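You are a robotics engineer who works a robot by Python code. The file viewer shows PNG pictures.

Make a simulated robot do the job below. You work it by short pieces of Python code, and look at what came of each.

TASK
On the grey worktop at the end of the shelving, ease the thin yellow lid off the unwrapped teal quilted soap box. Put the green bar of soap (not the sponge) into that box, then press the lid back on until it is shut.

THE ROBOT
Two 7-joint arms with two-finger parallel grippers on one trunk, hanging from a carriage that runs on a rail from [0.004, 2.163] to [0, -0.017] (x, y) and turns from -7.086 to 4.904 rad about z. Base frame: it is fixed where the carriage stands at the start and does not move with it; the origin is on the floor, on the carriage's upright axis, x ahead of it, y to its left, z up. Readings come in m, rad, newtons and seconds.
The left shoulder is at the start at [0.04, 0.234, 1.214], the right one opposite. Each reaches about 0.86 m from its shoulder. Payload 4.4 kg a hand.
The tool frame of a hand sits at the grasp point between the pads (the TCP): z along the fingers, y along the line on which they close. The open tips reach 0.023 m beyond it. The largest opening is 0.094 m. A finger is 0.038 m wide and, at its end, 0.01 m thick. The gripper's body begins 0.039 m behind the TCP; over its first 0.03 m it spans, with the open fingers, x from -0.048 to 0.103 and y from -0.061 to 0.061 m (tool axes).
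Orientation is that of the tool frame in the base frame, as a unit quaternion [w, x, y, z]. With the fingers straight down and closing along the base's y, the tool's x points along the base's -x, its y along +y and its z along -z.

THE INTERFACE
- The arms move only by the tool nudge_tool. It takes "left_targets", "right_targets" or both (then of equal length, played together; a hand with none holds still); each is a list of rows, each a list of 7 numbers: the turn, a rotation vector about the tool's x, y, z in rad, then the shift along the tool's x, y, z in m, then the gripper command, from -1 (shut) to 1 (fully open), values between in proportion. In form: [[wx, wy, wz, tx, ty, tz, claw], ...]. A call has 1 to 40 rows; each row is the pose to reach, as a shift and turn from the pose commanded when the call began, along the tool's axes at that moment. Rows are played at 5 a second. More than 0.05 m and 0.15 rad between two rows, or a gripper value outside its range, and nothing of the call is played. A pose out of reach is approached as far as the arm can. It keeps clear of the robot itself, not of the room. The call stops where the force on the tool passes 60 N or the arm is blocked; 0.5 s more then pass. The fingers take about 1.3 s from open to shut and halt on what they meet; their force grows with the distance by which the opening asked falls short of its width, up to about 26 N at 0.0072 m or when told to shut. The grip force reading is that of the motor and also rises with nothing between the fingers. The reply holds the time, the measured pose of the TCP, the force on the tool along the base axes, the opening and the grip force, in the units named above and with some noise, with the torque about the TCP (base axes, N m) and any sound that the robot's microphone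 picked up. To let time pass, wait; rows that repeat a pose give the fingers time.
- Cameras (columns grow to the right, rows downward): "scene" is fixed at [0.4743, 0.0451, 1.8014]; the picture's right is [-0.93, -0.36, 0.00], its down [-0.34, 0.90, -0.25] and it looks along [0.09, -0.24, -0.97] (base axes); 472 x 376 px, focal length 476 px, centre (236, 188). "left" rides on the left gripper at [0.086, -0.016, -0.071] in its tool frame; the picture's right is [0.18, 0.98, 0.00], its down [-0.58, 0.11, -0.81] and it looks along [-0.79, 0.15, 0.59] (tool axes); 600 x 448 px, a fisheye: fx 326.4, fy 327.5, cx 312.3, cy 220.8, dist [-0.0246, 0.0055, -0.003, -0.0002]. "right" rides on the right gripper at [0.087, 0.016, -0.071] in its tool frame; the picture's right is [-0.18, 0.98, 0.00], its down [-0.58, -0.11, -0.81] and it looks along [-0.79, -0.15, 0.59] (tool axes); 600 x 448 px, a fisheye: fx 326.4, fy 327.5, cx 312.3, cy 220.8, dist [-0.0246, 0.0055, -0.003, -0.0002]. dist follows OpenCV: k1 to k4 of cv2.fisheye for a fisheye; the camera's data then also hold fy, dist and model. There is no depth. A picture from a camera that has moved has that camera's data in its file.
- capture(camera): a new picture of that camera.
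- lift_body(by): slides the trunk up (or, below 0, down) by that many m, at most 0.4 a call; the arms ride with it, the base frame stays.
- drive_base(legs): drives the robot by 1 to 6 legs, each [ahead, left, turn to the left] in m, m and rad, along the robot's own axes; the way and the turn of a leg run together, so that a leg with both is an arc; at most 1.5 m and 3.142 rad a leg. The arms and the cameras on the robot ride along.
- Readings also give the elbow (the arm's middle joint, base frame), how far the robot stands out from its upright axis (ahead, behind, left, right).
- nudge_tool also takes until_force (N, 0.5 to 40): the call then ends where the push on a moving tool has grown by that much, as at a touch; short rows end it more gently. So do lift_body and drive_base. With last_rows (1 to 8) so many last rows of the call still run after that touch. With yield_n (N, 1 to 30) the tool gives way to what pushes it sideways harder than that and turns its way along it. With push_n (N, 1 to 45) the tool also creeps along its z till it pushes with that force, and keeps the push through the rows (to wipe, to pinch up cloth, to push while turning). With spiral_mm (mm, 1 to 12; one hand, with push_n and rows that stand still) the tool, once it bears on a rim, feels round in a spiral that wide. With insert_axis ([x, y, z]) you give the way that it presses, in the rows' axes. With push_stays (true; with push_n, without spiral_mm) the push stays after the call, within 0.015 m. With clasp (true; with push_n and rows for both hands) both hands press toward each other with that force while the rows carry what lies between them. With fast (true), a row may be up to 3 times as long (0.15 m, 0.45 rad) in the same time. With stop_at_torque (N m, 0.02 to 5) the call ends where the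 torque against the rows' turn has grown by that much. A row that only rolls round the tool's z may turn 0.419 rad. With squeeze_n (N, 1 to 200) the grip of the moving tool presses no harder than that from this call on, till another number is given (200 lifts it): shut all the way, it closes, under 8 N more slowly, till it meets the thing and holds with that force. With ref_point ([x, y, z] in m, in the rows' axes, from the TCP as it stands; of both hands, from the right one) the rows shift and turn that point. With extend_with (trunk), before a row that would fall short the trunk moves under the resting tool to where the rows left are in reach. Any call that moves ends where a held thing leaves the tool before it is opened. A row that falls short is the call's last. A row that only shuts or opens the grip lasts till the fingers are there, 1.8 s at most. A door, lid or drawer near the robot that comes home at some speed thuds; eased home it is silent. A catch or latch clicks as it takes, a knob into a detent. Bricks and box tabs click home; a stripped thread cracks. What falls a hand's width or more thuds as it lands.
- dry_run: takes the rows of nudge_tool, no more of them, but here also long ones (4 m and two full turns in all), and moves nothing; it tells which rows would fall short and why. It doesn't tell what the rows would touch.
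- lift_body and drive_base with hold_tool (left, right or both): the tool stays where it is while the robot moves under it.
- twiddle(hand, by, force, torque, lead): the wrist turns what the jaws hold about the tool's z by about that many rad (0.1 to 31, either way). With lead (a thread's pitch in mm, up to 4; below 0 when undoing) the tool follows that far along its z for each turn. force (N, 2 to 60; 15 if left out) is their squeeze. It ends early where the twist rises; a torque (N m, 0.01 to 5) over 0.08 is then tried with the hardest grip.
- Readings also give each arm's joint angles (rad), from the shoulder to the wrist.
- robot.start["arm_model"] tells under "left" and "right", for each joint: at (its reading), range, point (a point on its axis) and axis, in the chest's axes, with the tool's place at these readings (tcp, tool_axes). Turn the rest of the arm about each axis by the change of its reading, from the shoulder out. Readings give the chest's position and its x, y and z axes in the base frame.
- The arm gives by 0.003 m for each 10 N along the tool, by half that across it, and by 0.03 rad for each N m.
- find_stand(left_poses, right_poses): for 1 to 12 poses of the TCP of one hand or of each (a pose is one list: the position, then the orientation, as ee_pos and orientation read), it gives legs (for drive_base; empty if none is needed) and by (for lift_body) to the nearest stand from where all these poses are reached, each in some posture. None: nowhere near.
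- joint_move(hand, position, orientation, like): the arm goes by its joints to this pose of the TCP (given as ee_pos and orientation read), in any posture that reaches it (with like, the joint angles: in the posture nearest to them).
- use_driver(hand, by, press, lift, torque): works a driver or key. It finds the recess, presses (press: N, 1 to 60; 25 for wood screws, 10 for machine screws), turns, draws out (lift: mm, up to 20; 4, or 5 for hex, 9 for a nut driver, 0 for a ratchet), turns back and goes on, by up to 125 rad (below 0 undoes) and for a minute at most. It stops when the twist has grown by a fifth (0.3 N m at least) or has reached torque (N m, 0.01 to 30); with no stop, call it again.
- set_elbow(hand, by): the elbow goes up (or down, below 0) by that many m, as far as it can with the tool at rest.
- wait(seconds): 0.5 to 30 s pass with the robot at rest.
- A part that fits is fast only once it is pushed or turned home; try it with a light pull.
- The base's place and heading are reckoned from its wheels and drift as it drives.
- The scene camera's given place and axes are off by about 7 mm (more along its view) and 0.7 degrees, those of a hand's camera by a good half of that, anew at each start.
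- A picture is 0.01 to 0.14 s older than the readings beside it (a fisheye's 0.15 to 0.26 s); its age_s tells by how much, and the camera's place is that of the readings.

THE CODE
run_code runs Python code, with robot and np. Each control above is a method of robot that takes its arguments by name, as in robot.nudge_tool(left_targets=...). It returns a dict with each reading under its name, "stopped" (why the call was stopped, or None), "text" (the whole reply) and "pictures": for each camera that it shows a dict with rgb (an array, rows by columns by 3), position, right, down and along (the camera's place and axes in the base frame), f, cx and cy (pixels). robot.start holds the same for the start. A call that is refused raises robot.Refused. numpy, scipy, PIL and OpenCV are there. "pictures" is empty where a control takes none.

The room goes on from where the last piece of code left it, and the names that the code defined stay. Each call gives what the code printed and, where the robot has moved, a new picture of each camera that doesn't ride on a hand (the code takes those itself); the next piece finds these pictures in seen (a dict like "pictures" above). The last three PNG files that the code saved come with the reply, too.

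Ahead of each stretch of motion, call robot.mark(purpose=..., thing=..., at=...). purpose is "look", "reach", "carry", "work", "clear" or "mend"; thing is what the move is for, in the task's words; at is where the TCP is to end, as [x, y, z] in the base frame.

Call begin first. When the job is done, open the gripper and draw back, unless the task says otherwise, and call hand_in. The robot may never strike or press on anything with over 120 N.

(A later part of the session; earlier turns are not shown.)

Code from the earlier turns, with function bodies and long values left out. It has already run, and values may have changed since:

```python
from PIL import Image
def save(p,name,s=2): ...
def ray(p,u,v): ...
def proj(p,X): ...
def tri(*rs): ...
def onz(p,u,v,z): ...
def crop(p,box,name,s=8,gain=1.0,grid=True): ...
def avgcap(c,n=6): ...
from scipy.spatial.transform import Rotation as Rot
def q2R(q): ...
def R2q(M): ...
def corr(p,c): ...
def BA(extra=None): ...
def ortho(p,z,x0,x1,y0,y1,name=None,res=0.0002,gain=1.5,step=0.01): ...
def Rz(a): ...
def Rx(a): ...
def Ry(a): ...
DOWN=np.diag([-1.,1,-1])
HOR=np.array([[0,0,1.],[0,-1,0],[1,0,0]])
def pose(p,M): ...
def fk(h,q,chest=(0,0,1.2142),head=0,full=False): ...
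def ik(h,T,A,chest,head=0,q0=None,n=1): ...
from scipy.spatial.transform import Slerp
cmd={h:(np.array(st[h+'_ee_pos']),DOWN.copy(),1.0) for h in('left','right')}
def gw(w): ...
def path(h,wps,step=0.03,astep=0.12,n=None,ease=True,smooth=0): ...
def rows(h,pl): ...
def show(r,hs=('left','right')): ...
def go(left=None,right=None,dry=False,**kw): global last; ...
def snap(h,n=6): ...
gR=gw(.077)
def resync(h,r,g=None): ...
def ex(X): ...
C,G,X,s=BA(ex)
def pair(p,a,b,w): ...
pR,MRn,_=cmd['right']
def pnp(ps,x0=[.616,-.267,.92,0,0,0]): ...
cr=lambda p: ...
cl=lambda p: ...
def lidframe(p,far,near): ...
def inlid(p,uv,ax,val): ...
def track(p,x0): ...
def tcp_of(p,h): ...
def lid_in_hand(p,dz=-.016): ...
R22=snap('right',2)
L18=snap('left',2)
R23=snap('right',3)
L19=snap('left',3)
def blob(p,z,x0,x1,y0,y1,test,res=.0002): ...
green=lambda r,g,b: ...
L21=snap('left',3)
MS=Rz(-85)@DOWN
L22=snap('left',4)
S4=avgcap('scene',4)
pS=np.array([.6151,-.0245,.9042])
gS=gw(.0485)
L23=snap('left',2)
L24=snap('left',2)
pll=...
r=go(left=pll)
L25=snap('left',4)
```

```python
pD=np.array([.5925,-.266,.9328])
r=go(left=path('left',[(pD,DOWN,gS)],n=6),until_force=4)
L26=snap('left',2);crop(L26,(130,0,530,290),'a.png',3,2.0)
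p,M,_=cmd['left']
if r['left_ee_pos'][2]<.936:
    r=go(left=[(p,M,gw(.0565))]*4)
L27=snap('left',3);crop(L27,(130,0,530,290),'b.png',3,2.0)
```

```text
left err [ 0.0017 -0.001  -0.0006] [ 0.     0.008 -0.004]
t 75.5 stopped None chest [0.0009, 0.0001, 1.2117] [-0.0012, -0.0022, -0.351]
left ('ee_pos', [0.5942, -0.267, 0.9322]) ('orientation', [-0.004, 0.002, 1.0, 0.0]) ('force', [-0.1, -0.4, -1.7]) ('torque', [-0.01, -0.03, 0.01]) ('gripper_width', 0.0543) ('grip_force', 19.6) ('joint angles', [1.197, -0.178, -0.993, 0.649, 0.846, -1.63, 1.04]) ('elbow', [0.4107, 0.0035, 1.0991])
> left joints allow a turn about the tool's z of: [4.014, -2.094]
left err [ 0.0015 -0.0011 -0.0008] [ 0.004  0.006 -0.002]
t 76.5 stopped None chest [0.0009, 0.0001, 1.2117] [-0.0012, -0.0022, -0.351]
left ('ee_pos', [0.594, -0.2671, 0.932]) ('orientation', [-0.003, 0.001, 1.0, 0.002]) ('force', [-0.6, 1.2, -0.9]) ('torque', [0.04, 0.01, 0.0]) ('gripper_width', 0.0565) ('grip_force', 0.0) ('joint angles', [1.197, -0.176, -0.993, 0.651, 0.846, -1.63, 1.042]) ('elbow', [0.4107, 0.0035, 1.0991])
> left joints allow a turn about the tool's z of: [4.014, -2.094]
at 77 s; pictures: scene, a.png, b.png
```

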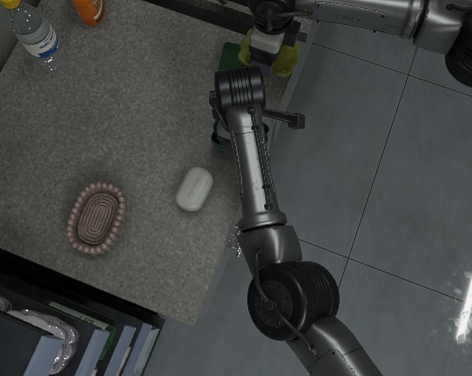

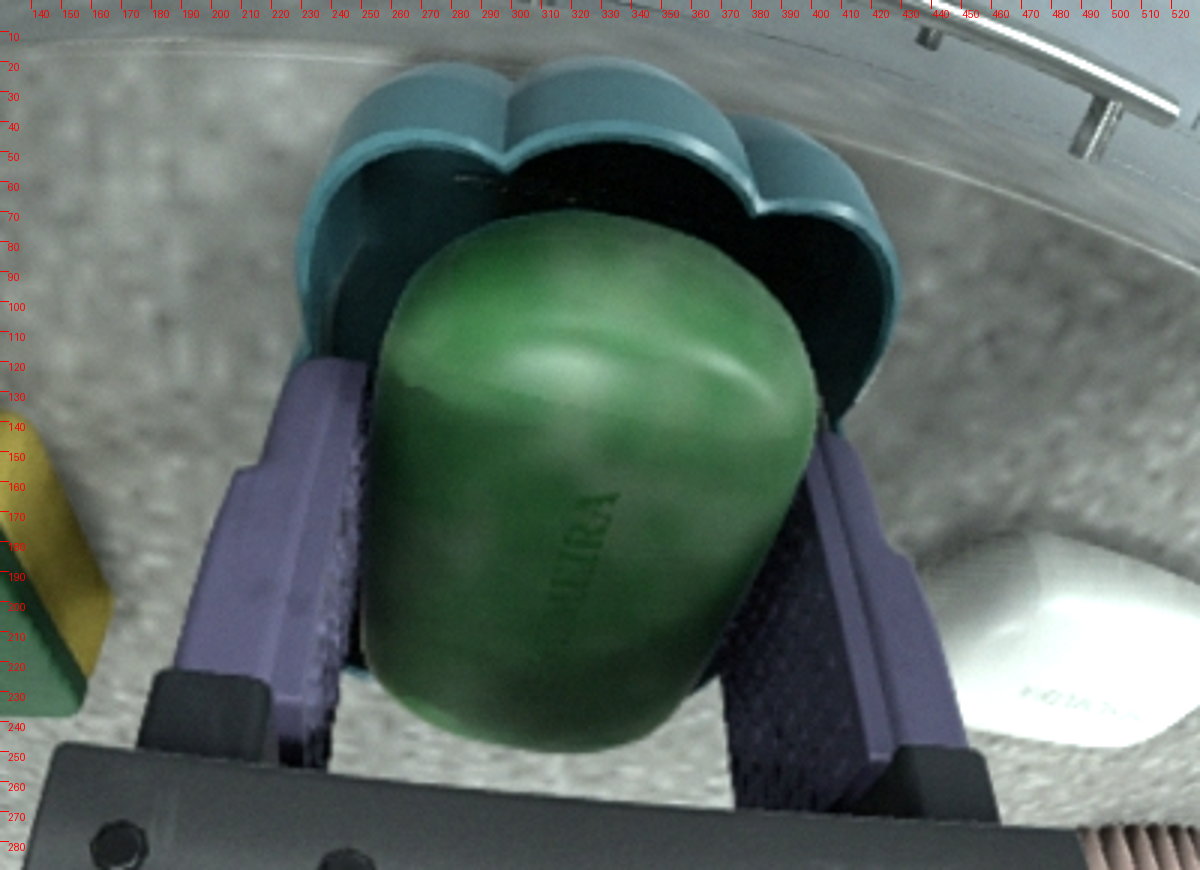

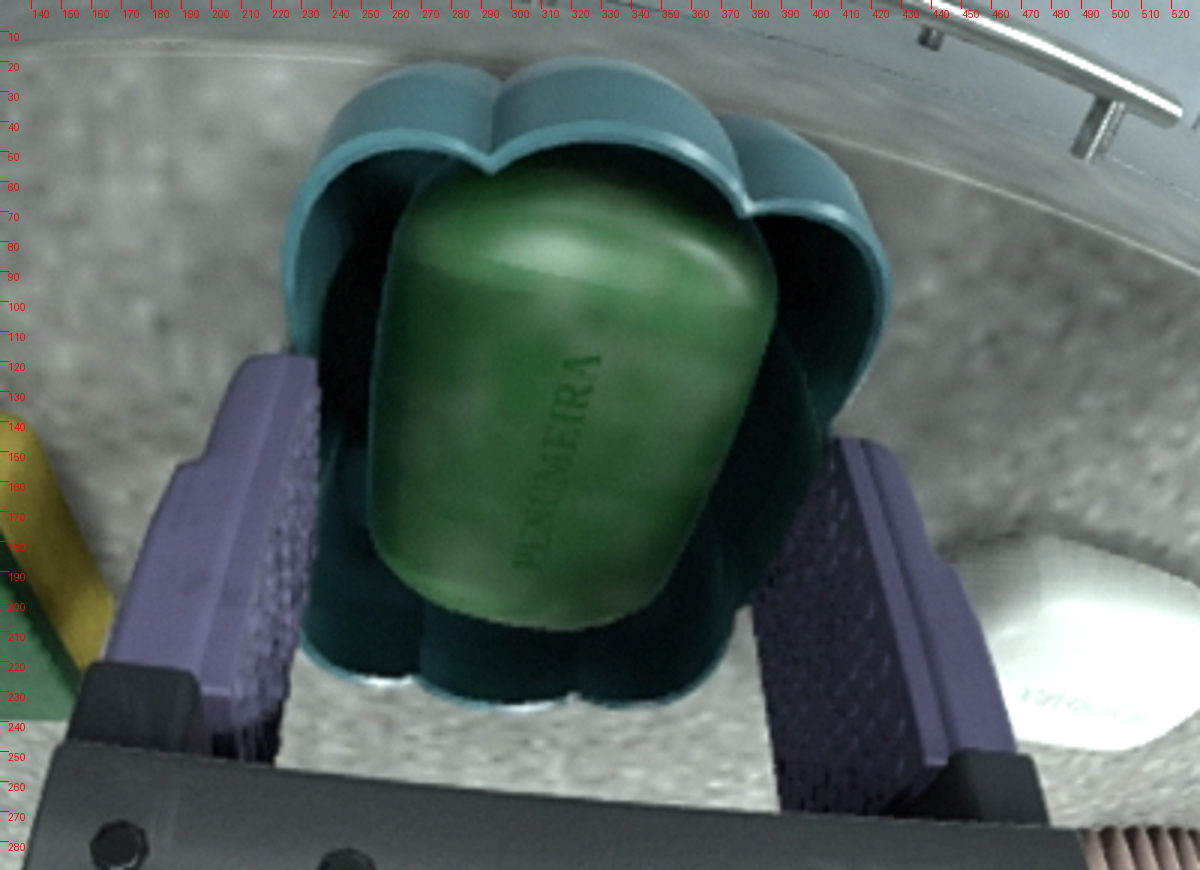

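```python
ortho(cl(L27),.907,.52,.67,-.33,-.2,'c.png',gain=2.0)
MP=Rz(-40)@Ry(-30)@DOWN
robot.mark(purpose='clear',thing='green bar of soap',at=[.48,-.165,.94])
p,M,g=cmd['left']
pll=path('left',[(p+[0,0,.025],DOWN,g),([.54,-.21,.965],Rz(-20)@Ry(-15)@DOWN,1),([.48,-.165,.94],MP,1)],step=.018,smooth=1)
go(left=pll,dry=True)
r=go(left=pll);show(r,['right'])
S5=avgcap('scene',5)
L28=snap('left',3);crop(L28,(130,0,530,290),'a.png',3,2.0)
i1=ortho(corr(S4,C['scene']),.907,.52,.67,-.33,-.2,gain=2.0);i2=ortho(corr(S5,C['scene']),.907,.52,.67,-.33,-.2,gain=2.0)
Image.fromarray(np.hstack([np.array(i1),np.array(i2)])).save('b.png')
```

```text
every row is in reach
left err [ 0.0009 -0.0013 -0.0018] [ 0.0006  0.0019 -0.0039]
t 79.5 stopped None chest [0.0009, 0.0003, 1.2114] [-0.0012, -0.0022, -0.351]
left ('ee_pos', [0.4809, -0.1663, 0.9382]) ('orientation', [0.242, 0.332, 0.907, -0.089]) ('force', [0.4, -0.8, -0.7]) ('torque', [-0.01, 0.03, 0.0]) ('gripper_width', 0.0927) ('grip_force', 0.1) ('joint angles', [0.953, 0.368, -1.225, 1.895, 0.611, -1.529, 0.96]) ('elbow', [0.4367, 0.2008, 1.0135])
> left joints allow a turn about the tool's z of: [5.061, -2.793]
t 79.5 stopped None chest [0.0009, 0.0003, 1.2114] [-0.0012, -0.0022, -0.351]
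right ('ee_pos', [0.5961, -0.4286, 0.975]) ('orientation', [0.006, 1.0, 0.0, -0.004]) ('force', [-0.2, 0.4, -0.5]) ('torque', [0.01, -0.01, 0.02]) ('gripper_width', 0.0805) ('grip_force', 12.1) ('joint angles', [1.421, 0.305, -1.468, 0.777, -1.721, 1.518, 0.122]) ('elbow', [0.2712, -0.4361, 1.1617])
> left joints allow a turn about the tool's z of: [5.061, -2.793]
at 80 s; pictures: scene, c.png, a.png, b.png
```

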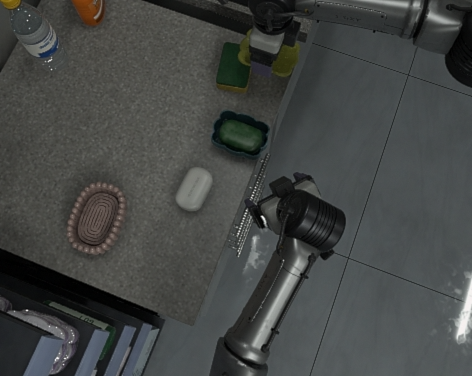

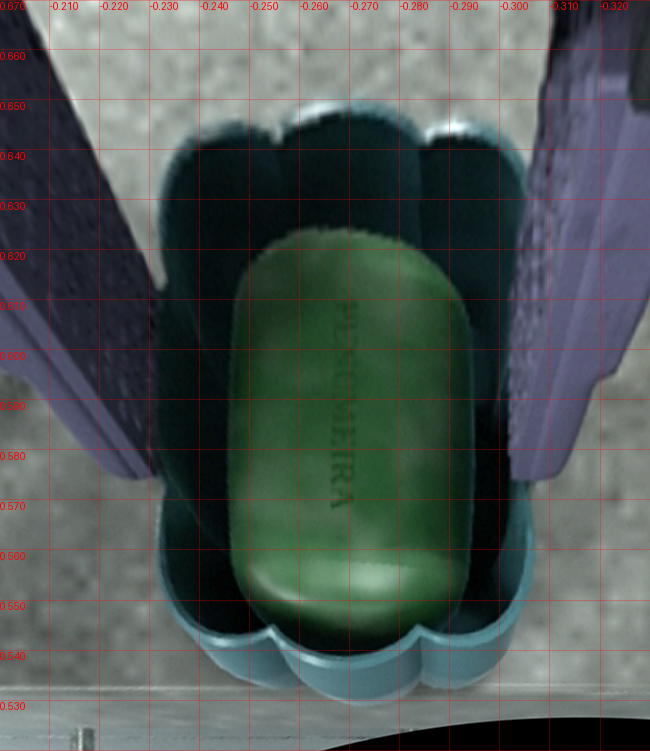

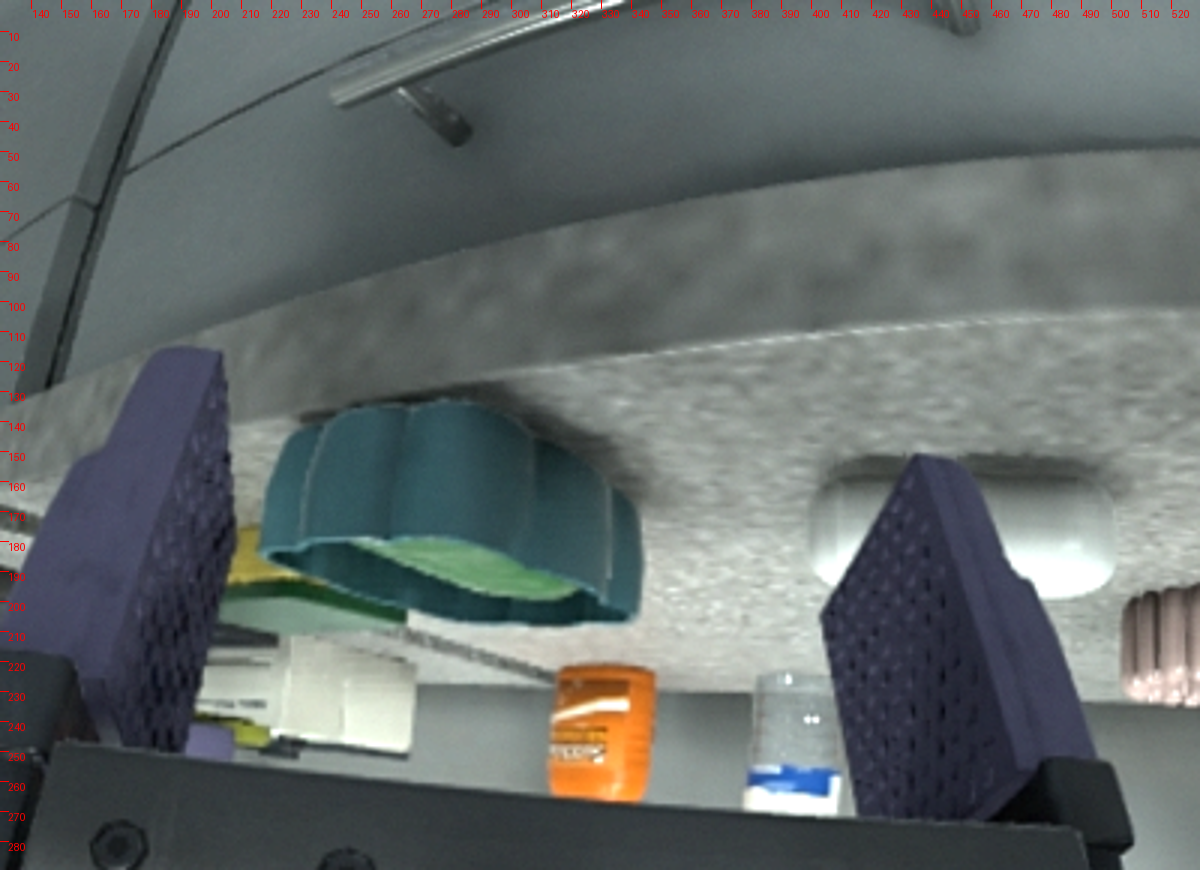

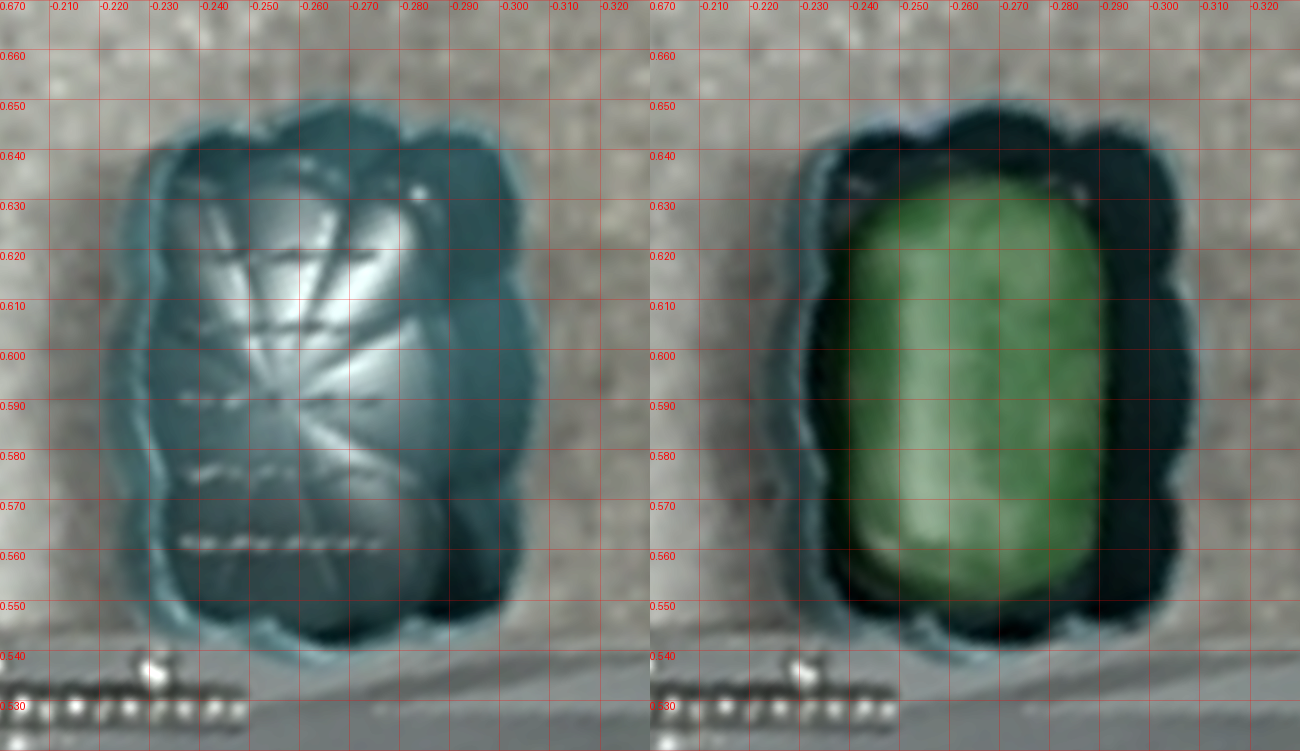

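```python
robot.mark(purpose='carry',thing='thin yellow lid',at=[.594,-.269,.934])
pH=np.array([.594,-.2688,.948])
plr=path('right',[([.594,-.29,.968],MRn,gR),(pH,MRn,gR)],step=.018,smooth=1)
r=go(right=plr)
R25=snap('right',4);lid_in_hand(R25,-.019)
L29=snap('left',4);crop(L29,(190,110,370,250),'a.png',7,2.0)
i1=crop(R23,(180,0,430,110),'t.png',5,2.5);i2=crop(R25,(180,0,430,110),'t.png',5,2.5)
Image.fromarray(np.vstack([np.array(i1),np.array(i2)])).save('t.png')
```

```text
right err [-0.0005  0.      0.001 ] [-0.004  0.006  0.002]
t 82.4 stopped None chest [0.0009, 0.0001, 1.2114] [-0.0012, -0.0022, -0.351]
right ('ee_pos', [0.5935, -0.2688, 0.949]) ('orientation', [0.006, 1.0, 0.0, -0.004]) ('force', [0.1, 0.4, 0.7]) ('torque', [0.05, 0.0, 0.02]) ('gripper_width', 0.0804) ('grip_force', 12.0) ('joint angles', [1.372, 0.162, -1.501, 0.988, -1.761, 1.504, 0.478]) ('elbow', [0.2918, -0.3888, 1.1399])
> right joints allow a turn about the tool's z of: [2.618, -3.491]
lid rel TCP [ 0.0006  0.0007 -0.0191] tilt [ 0.5  -0.13  0.3 ] world [ 0.5931 -0.2698  0.9288] [-0.11  0.38  0.2 ] 6.73
at 82 s; pictures: scene, a.png, t.png
```

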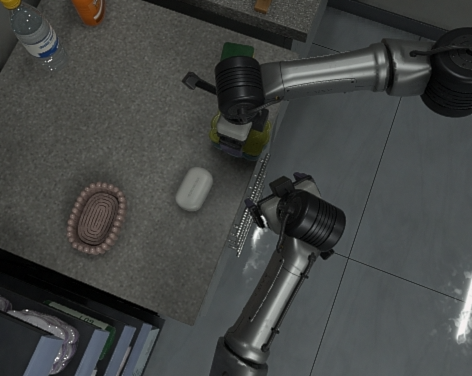

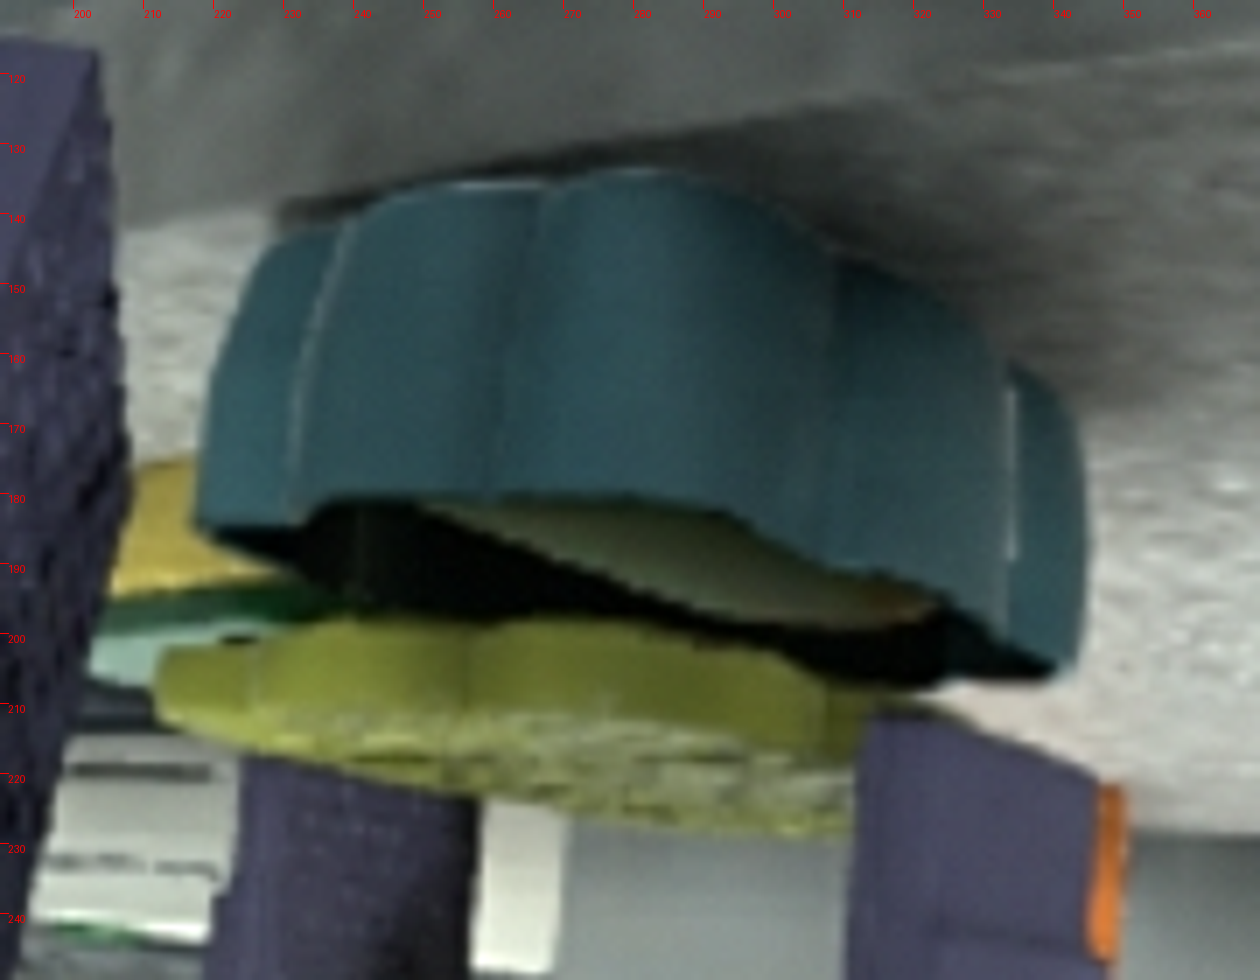

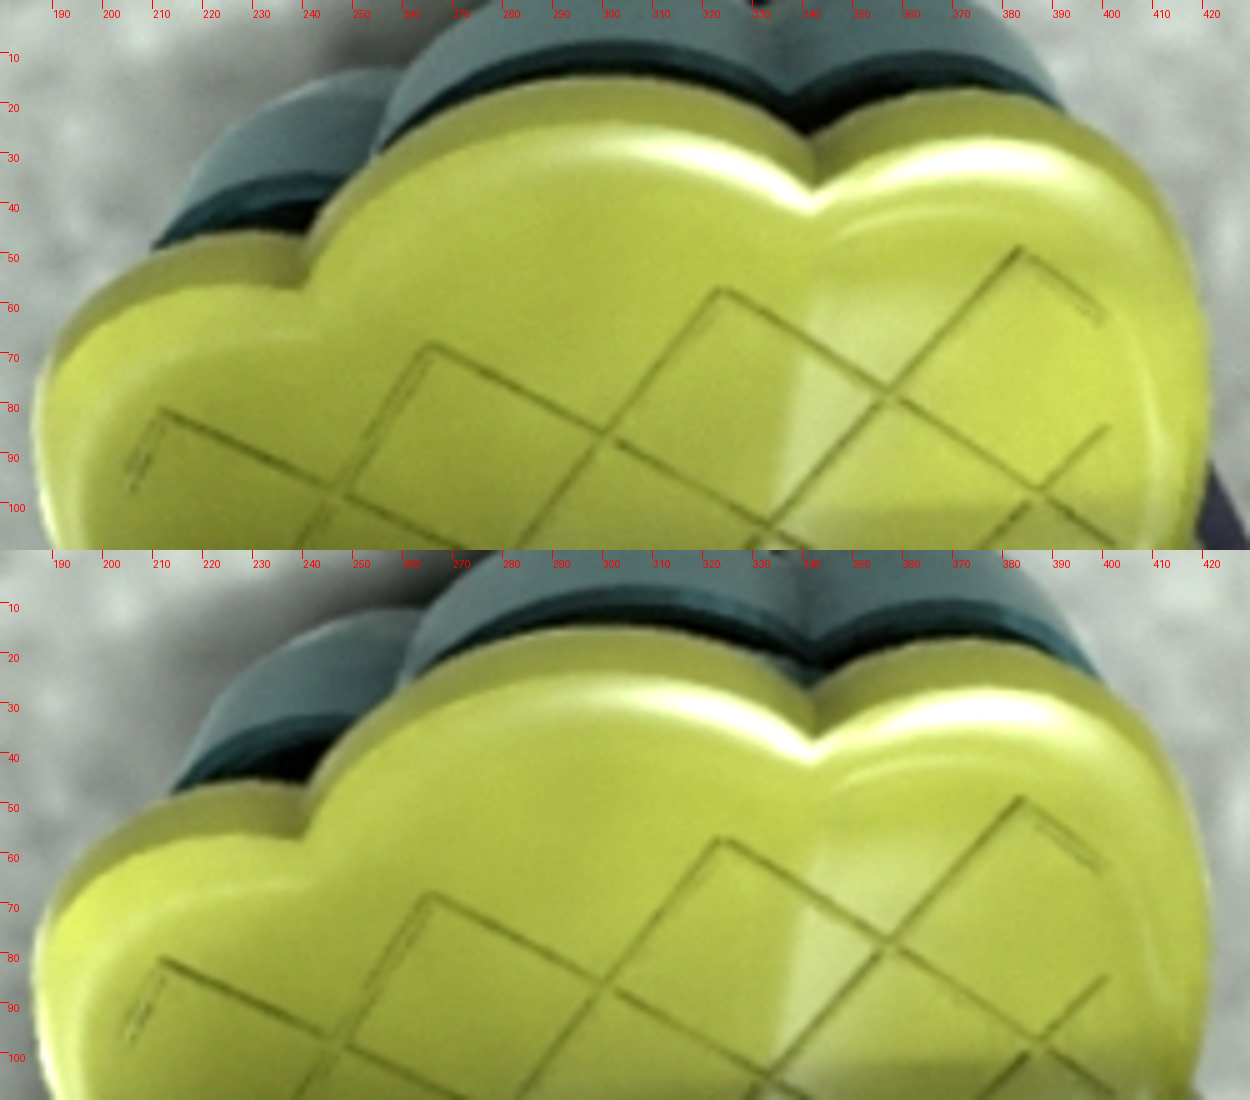

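```python
a=dict(L18);b=dict(L18);b['rgb']=L19['rgb']
xa=track(cl(a),[.594,-.269,.9196,0,.015,0]);xb=track(cl(b),[.594,-.269,.934,0,.015,0]);print(xa,xb,xb[0]-xa[0])
p=cr(R25);zl=.9288-.006
print('lid notch low',onz(p,341,27,zl),onz(p,242,46.5,zl))
for z in (.907,.9085): print('rim notch outer',onz(p,341.5,18,z),onz(p,336.5,18.5,z))
p=cl(L29)
for (ub,ul,ax,val) in [((259,180),(256.5,198.5),0,.5435),((231,184),(225,202),0,.5435),((306,191),(307,207.5),1,-.2335),((217.5,184),(212,203),0,.551)]:
    o,d=ray(p,*ub);Xb=o+d*(val-o[ax])/d[ax];o,d2=ray(p,*ul);Xl=o+d2*np.linalg.norm((Xb-o)[:2])/np.linalg.norm(d2[:2]);print(Xb,Xl-Xb)
```

```text
(array([ 0.5942, -0.2695,  0.9197, -0.0016,  0.0152,  0.01  ]), np.float64(6.299569894461279)) (array([ 0.5937, -0.2693,  0.9327, -0.0022,  0.0158,  0.0103]), np.float64(7.2676683769172925)) [-0.0004  0.0002  0.013  -0.0005  0.0006  0.0003]
lid notch low [ 0.6455 -0.2854  0.9228] [ 0.6455 -0.2542  0.9228]
rim notch outer [ 0.6431 -0.2866  0.907 ] [ 0.6431 -0.2848  0.907 ]
rim notch outer [ 0.6436 -0.2865  0.9085] [ 0.6437 -0.2848  0.9085]
[ 0.5435 -0.2542  0.9064] [-0.0001 -0.0001  0.0133]
[ 0.5435 -0.2826  0.9077] [-0.002  -0.0018  0.0142]
[ 0.5731 -0.2335  0.9085] [0.001  0.0016 0.0122]
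[ 0.551  -0.3073  0.9044] [-0.0018 -0.0015  0.0163]
at 82 s; pictures: none, as the robot has not moved
```

```python
pH2=pH+[.0004,-.0016,-.010]
r=go(right=path('right',[(pH2,MRn,gR)],n=4))
R26=snap('right',3)
L30=snap('left',3);crop(L30,(190,110,370,250),'a.png',7,2.0)
i1=crop(R22,(180,0,430,110),'t.png',5,2.5);i2=crop(R26,(180,0,430,110),'t.png',5,2.5)
Image.fromarray(np.vstack([np.array(i1),np.array(i2)])).save('t.png')
```

```text
right err [-0.0013  0.0012  0.0009] [-0.004  0.006  0.002]
t 83.6 stopped None chest [0.0009, 0.0001, 1.2114] [-0.0012, -0.0022, -0.351]
right ('ee_pos', [0.5931, -0.2692, 0.9389]) ('orientation', [0.006, 1.0, 0.0, -0.004]) ('force', [0.0, -0.7, -0.6]) ('torque', [-0.02, 0.0, -0.01]) ('gripper_width', 0.0804) ('grip_force', 12.9) ('joint angles', [1.358, 0.159, -1.506, 0.974, -1.766, 1.491, 0.469]) ('elbow', [0.2936, -0.388, 1.1351])
> right joints allow a turn about the tool's z of: [2.618, -3.491]
at 84 s; pictures: scene, a.png, t.png
```

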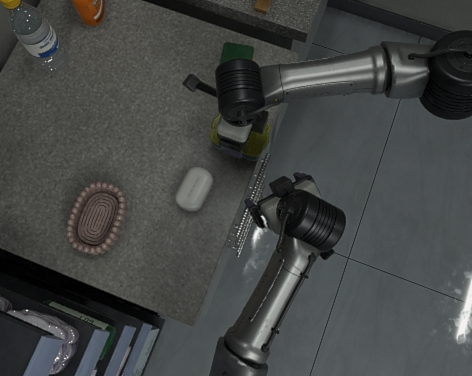

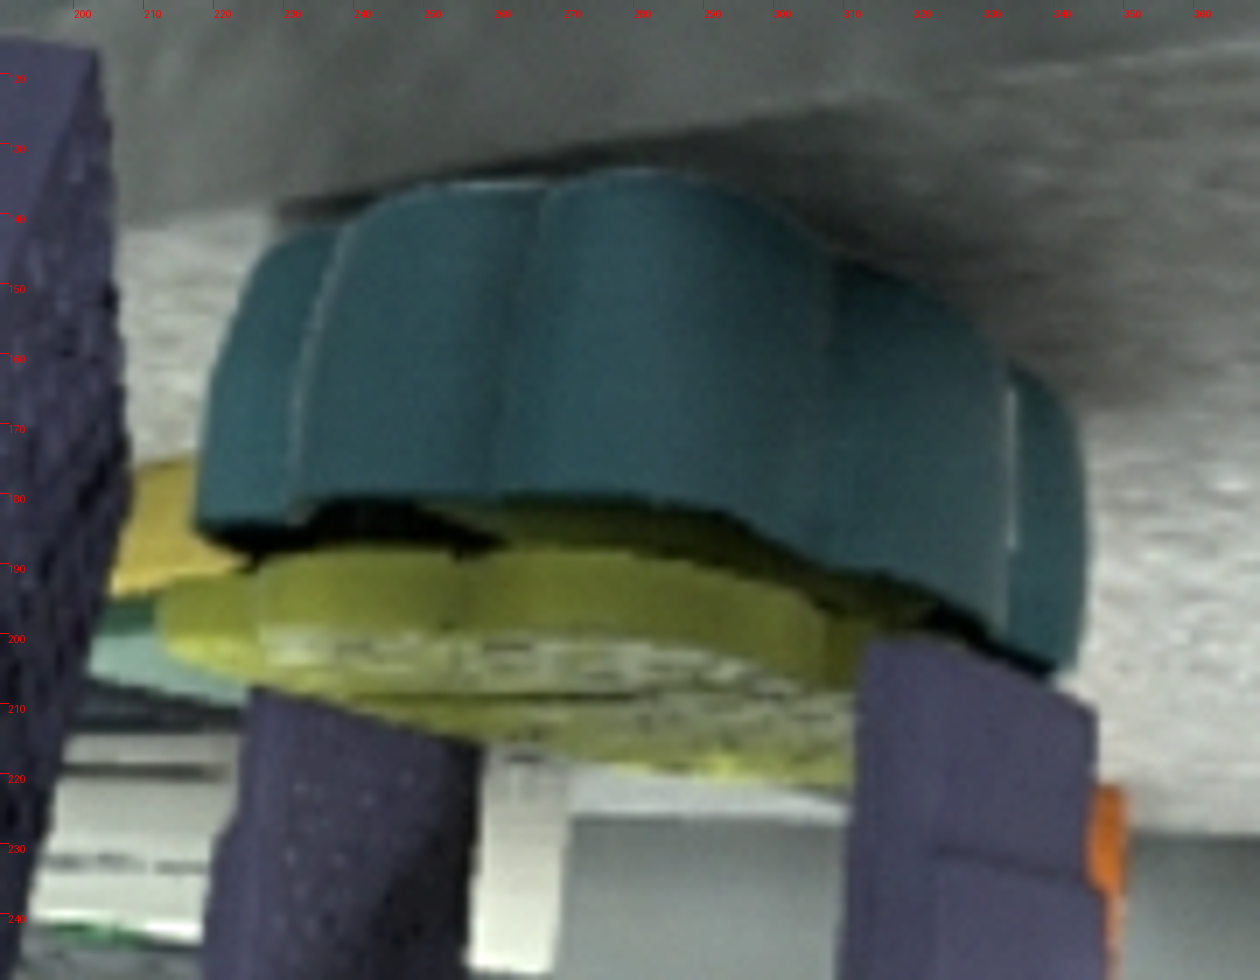

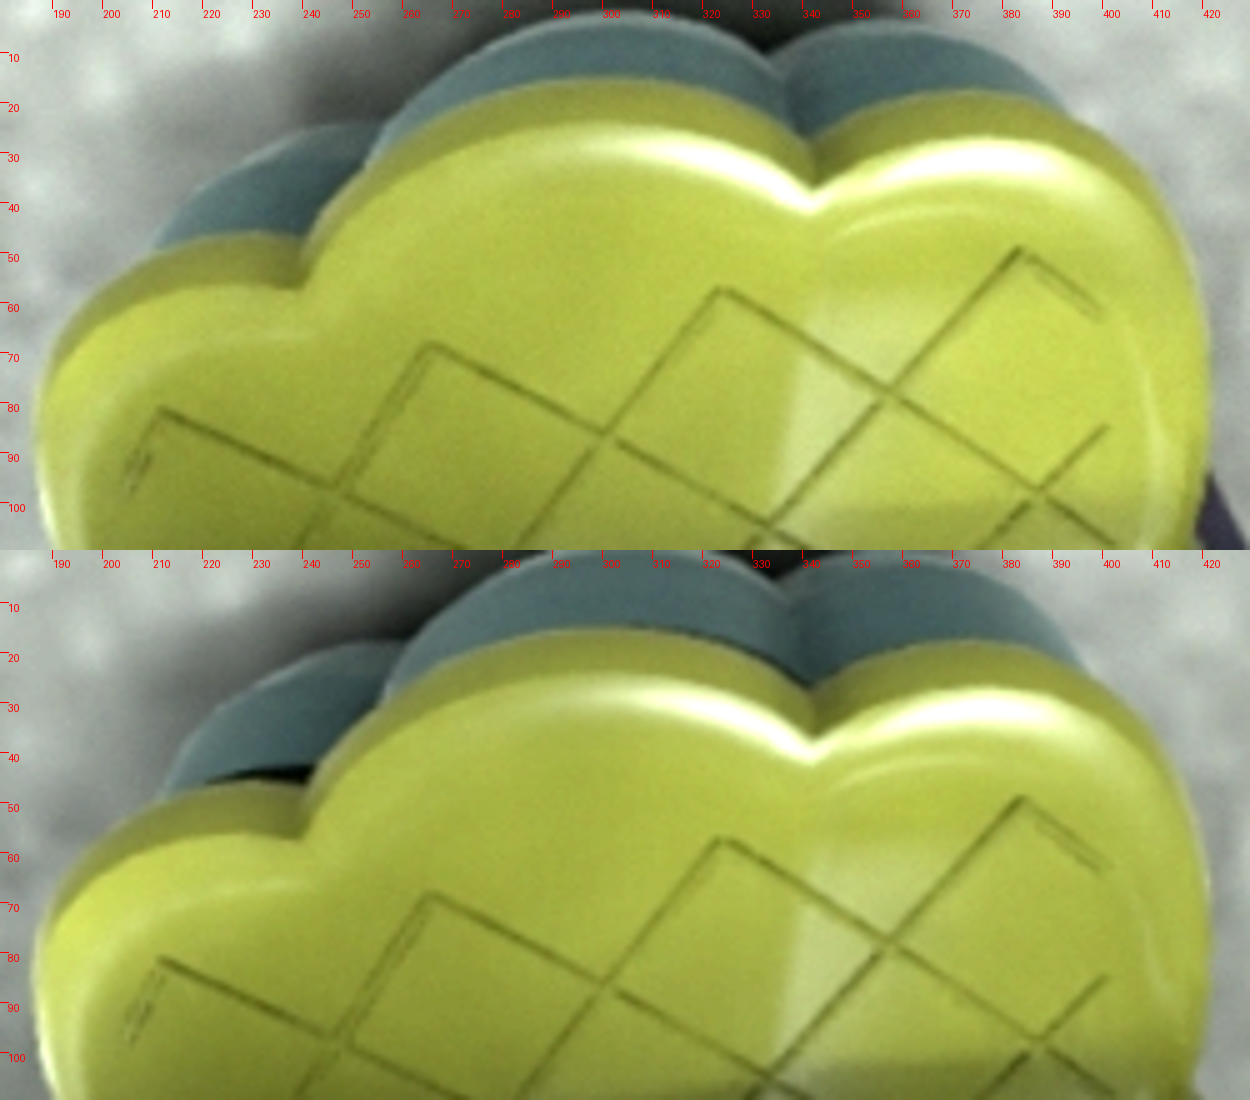

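```python
robot.mark(purpose='work',thing='thin yellow lid',at=[.594,-.27,.933])
MRc=Rz(-1.1)@MRn
pH3=pH2+[.0005,-.0007,-.002]
plr=path('right',[(pH3,MRc,gR)],n=3)+[(pH3-[0,0,.001*k],MRc,gR) for k in range(1,11)]
r=go(right=plr,until_force=16)
R27=snap('right',3);lid_in_hand(R27,-.0185)
L31=snap('left',3);crop(L31,(190,110,370,250),'a.png',7,2.0)
i1=crop(R22,(180,0,430,110),'t.png',5,2.5);i2=crop(R27,(180,0,430,110),'t.png',5,2.5)
Image.fromarray(np.vstack([np.array(i1),np.array(i2)])).save('t.png')
```

```text
right err [0.0014 0.0008 0.0081] [0.002  0.0019 0.0012]
t 86.5 stopped None chest [0.0013, -0.0004, 1.2115] [-0.0012, -0.0022, -0.351]
right ('ee_pos', [0.5963, -0.2703, 0.9341]) ('orientation', [0.003, 1.0, -0.01, -0.002]) ('force', [-4.2, 0.4, 14.5]) ('torque', [0.08, 0.01, -0.01]) ('gripper_width', 0.0805) ('grip_force', 12.4) ('joint angles', [1.351, 0.152, -1.506, 0.955, -1.77, 1.478, 0.476]) ('elbow', [0.2926, -0.3823, 1.1322])
> right joints allow a turn about the tool's z of: [2.618, -3.491]
> heard: snap
lid rel TCP [ 0.0006  0.0007 -0.0191] tilt [ 0.43 -0.27  0.33] world [ 0.5971 -0.2723  0.9137] [ 0.02  0.11 -0.78] 6.64
at 87 s; pictures: scene, a.png, t.png
```

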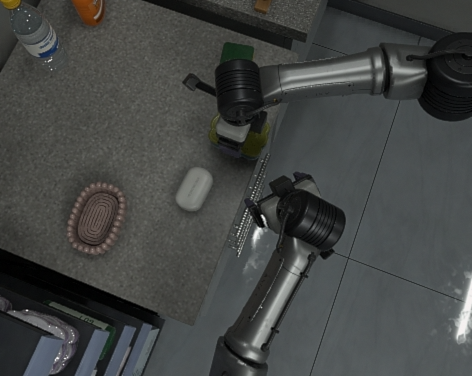

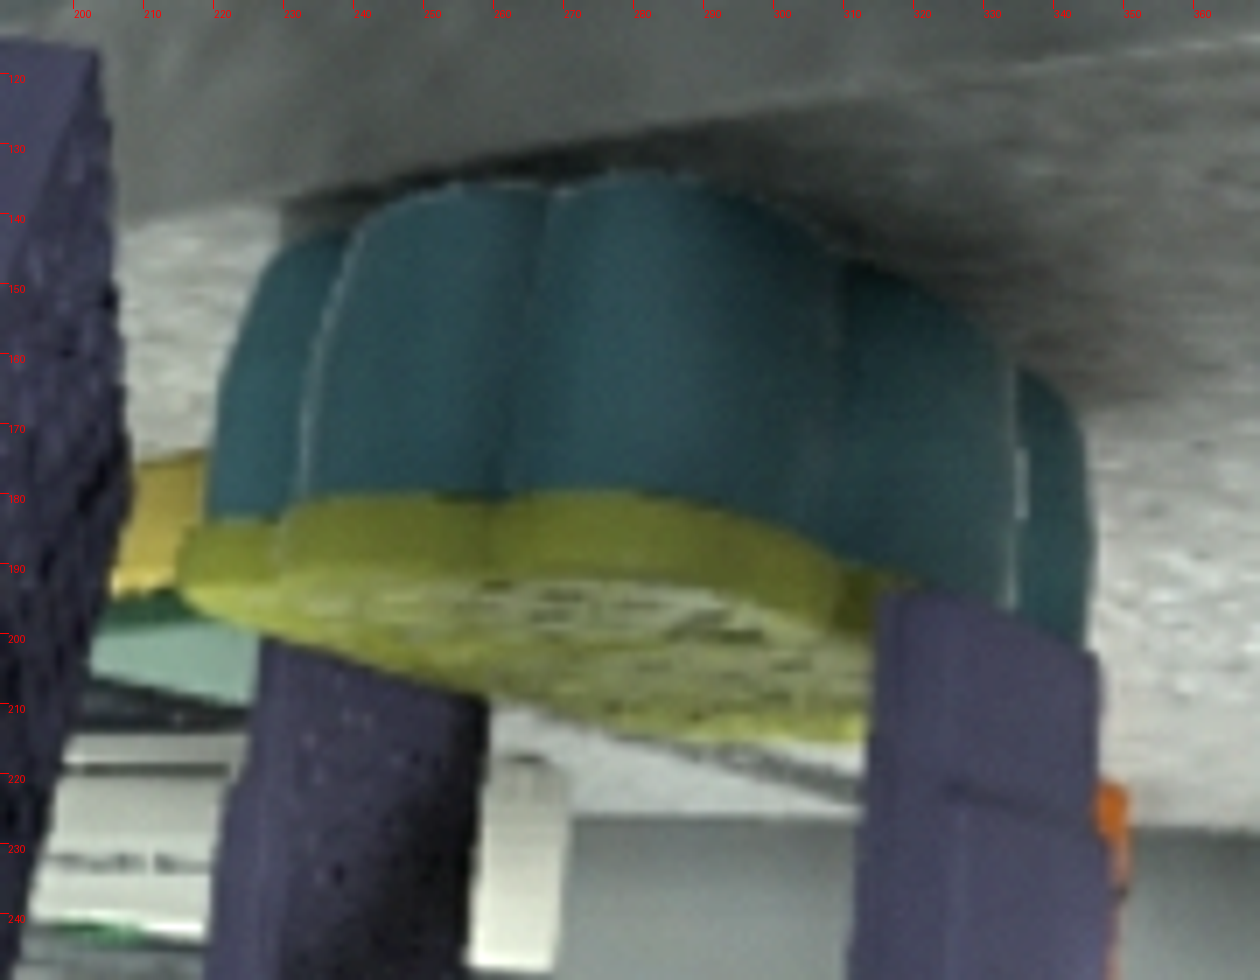

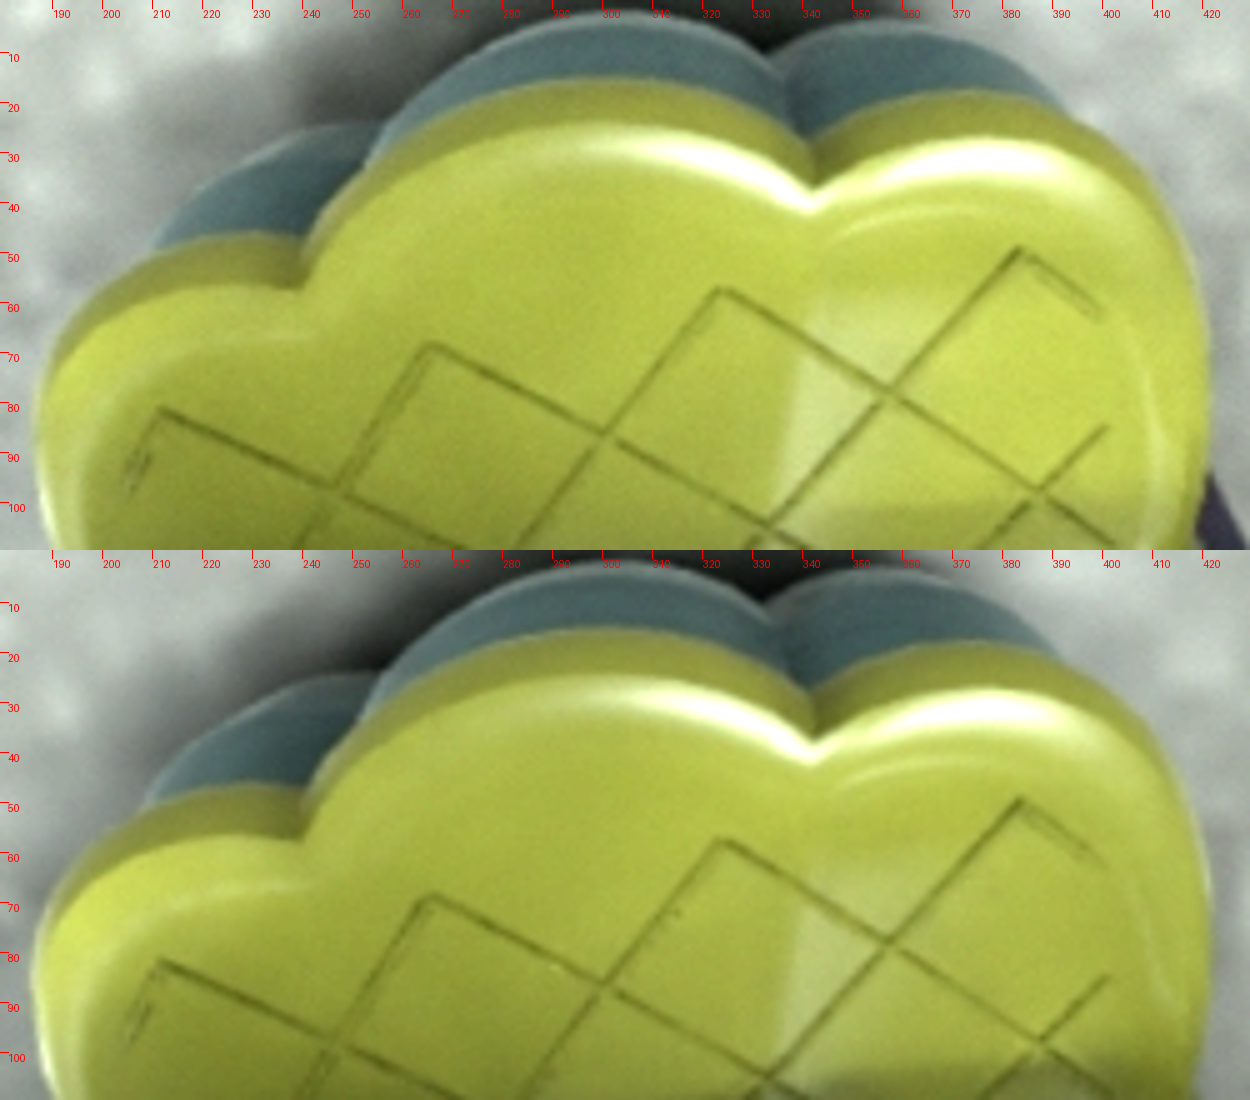

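```python
robot.mark(purpose='work',thing='thin yellow lid',at=[.595,-.27,.94])
pU=np.array([.5955,-.271,.9405])
r=go(right=path('right',[(pU,MRc,gR)],n=6))
R28=snap('right',3);lid_in_hand(R28,-.0185)
L32=snap('left',3);crop(L32,(190,110,370,250),'a.png',7,2.0)
i1=crop(R22,(180,0,430,110),'t.png',5,2.5);i2=crop(R28,(180,0,430,110),'t.png',5,2.5)
Image.fromarray(np.vstack([np.array(i1),np.array(i2)])).save('t.png')
```

```text
right err [ 0.0001  0.0017 -0.0001] [-0.002   0.006   0.0032]
t 88.1 stopped None chest [0.0008, 0.0001, 1.2114] [-0.0012, -0.0022, -0.351]
right ('ee_pos', [0.5956, -0.2693, 0.9404]) ('orientation', [0.005, 1.0, -0.009, -0.004]) ('force', [0.0, 0.7, -1.9]) ('torque', [0.0, 0.01, -0.01]) ('gripper_width', 0.0804) ('grip_force', 12.5) ('joint angles', [1.363, 0.155, -1.504, 0.963, -1.765, 1.494, 0.48]) ('elbow', [0.291, -0.3879, 1.1372])
> right joints allow a turn about the tool's z of: [2.618, -3.491]
lid rel TCP [ 0.0006  0.0007 -0.019 ] tilt [ 0.43 -0.31  0.32] world [ 0.5958 -0.2726  0.9212] [-0.19  0.29 -0.82] 6.65
at 88 s; pictures: scene, a.png, t.png
```

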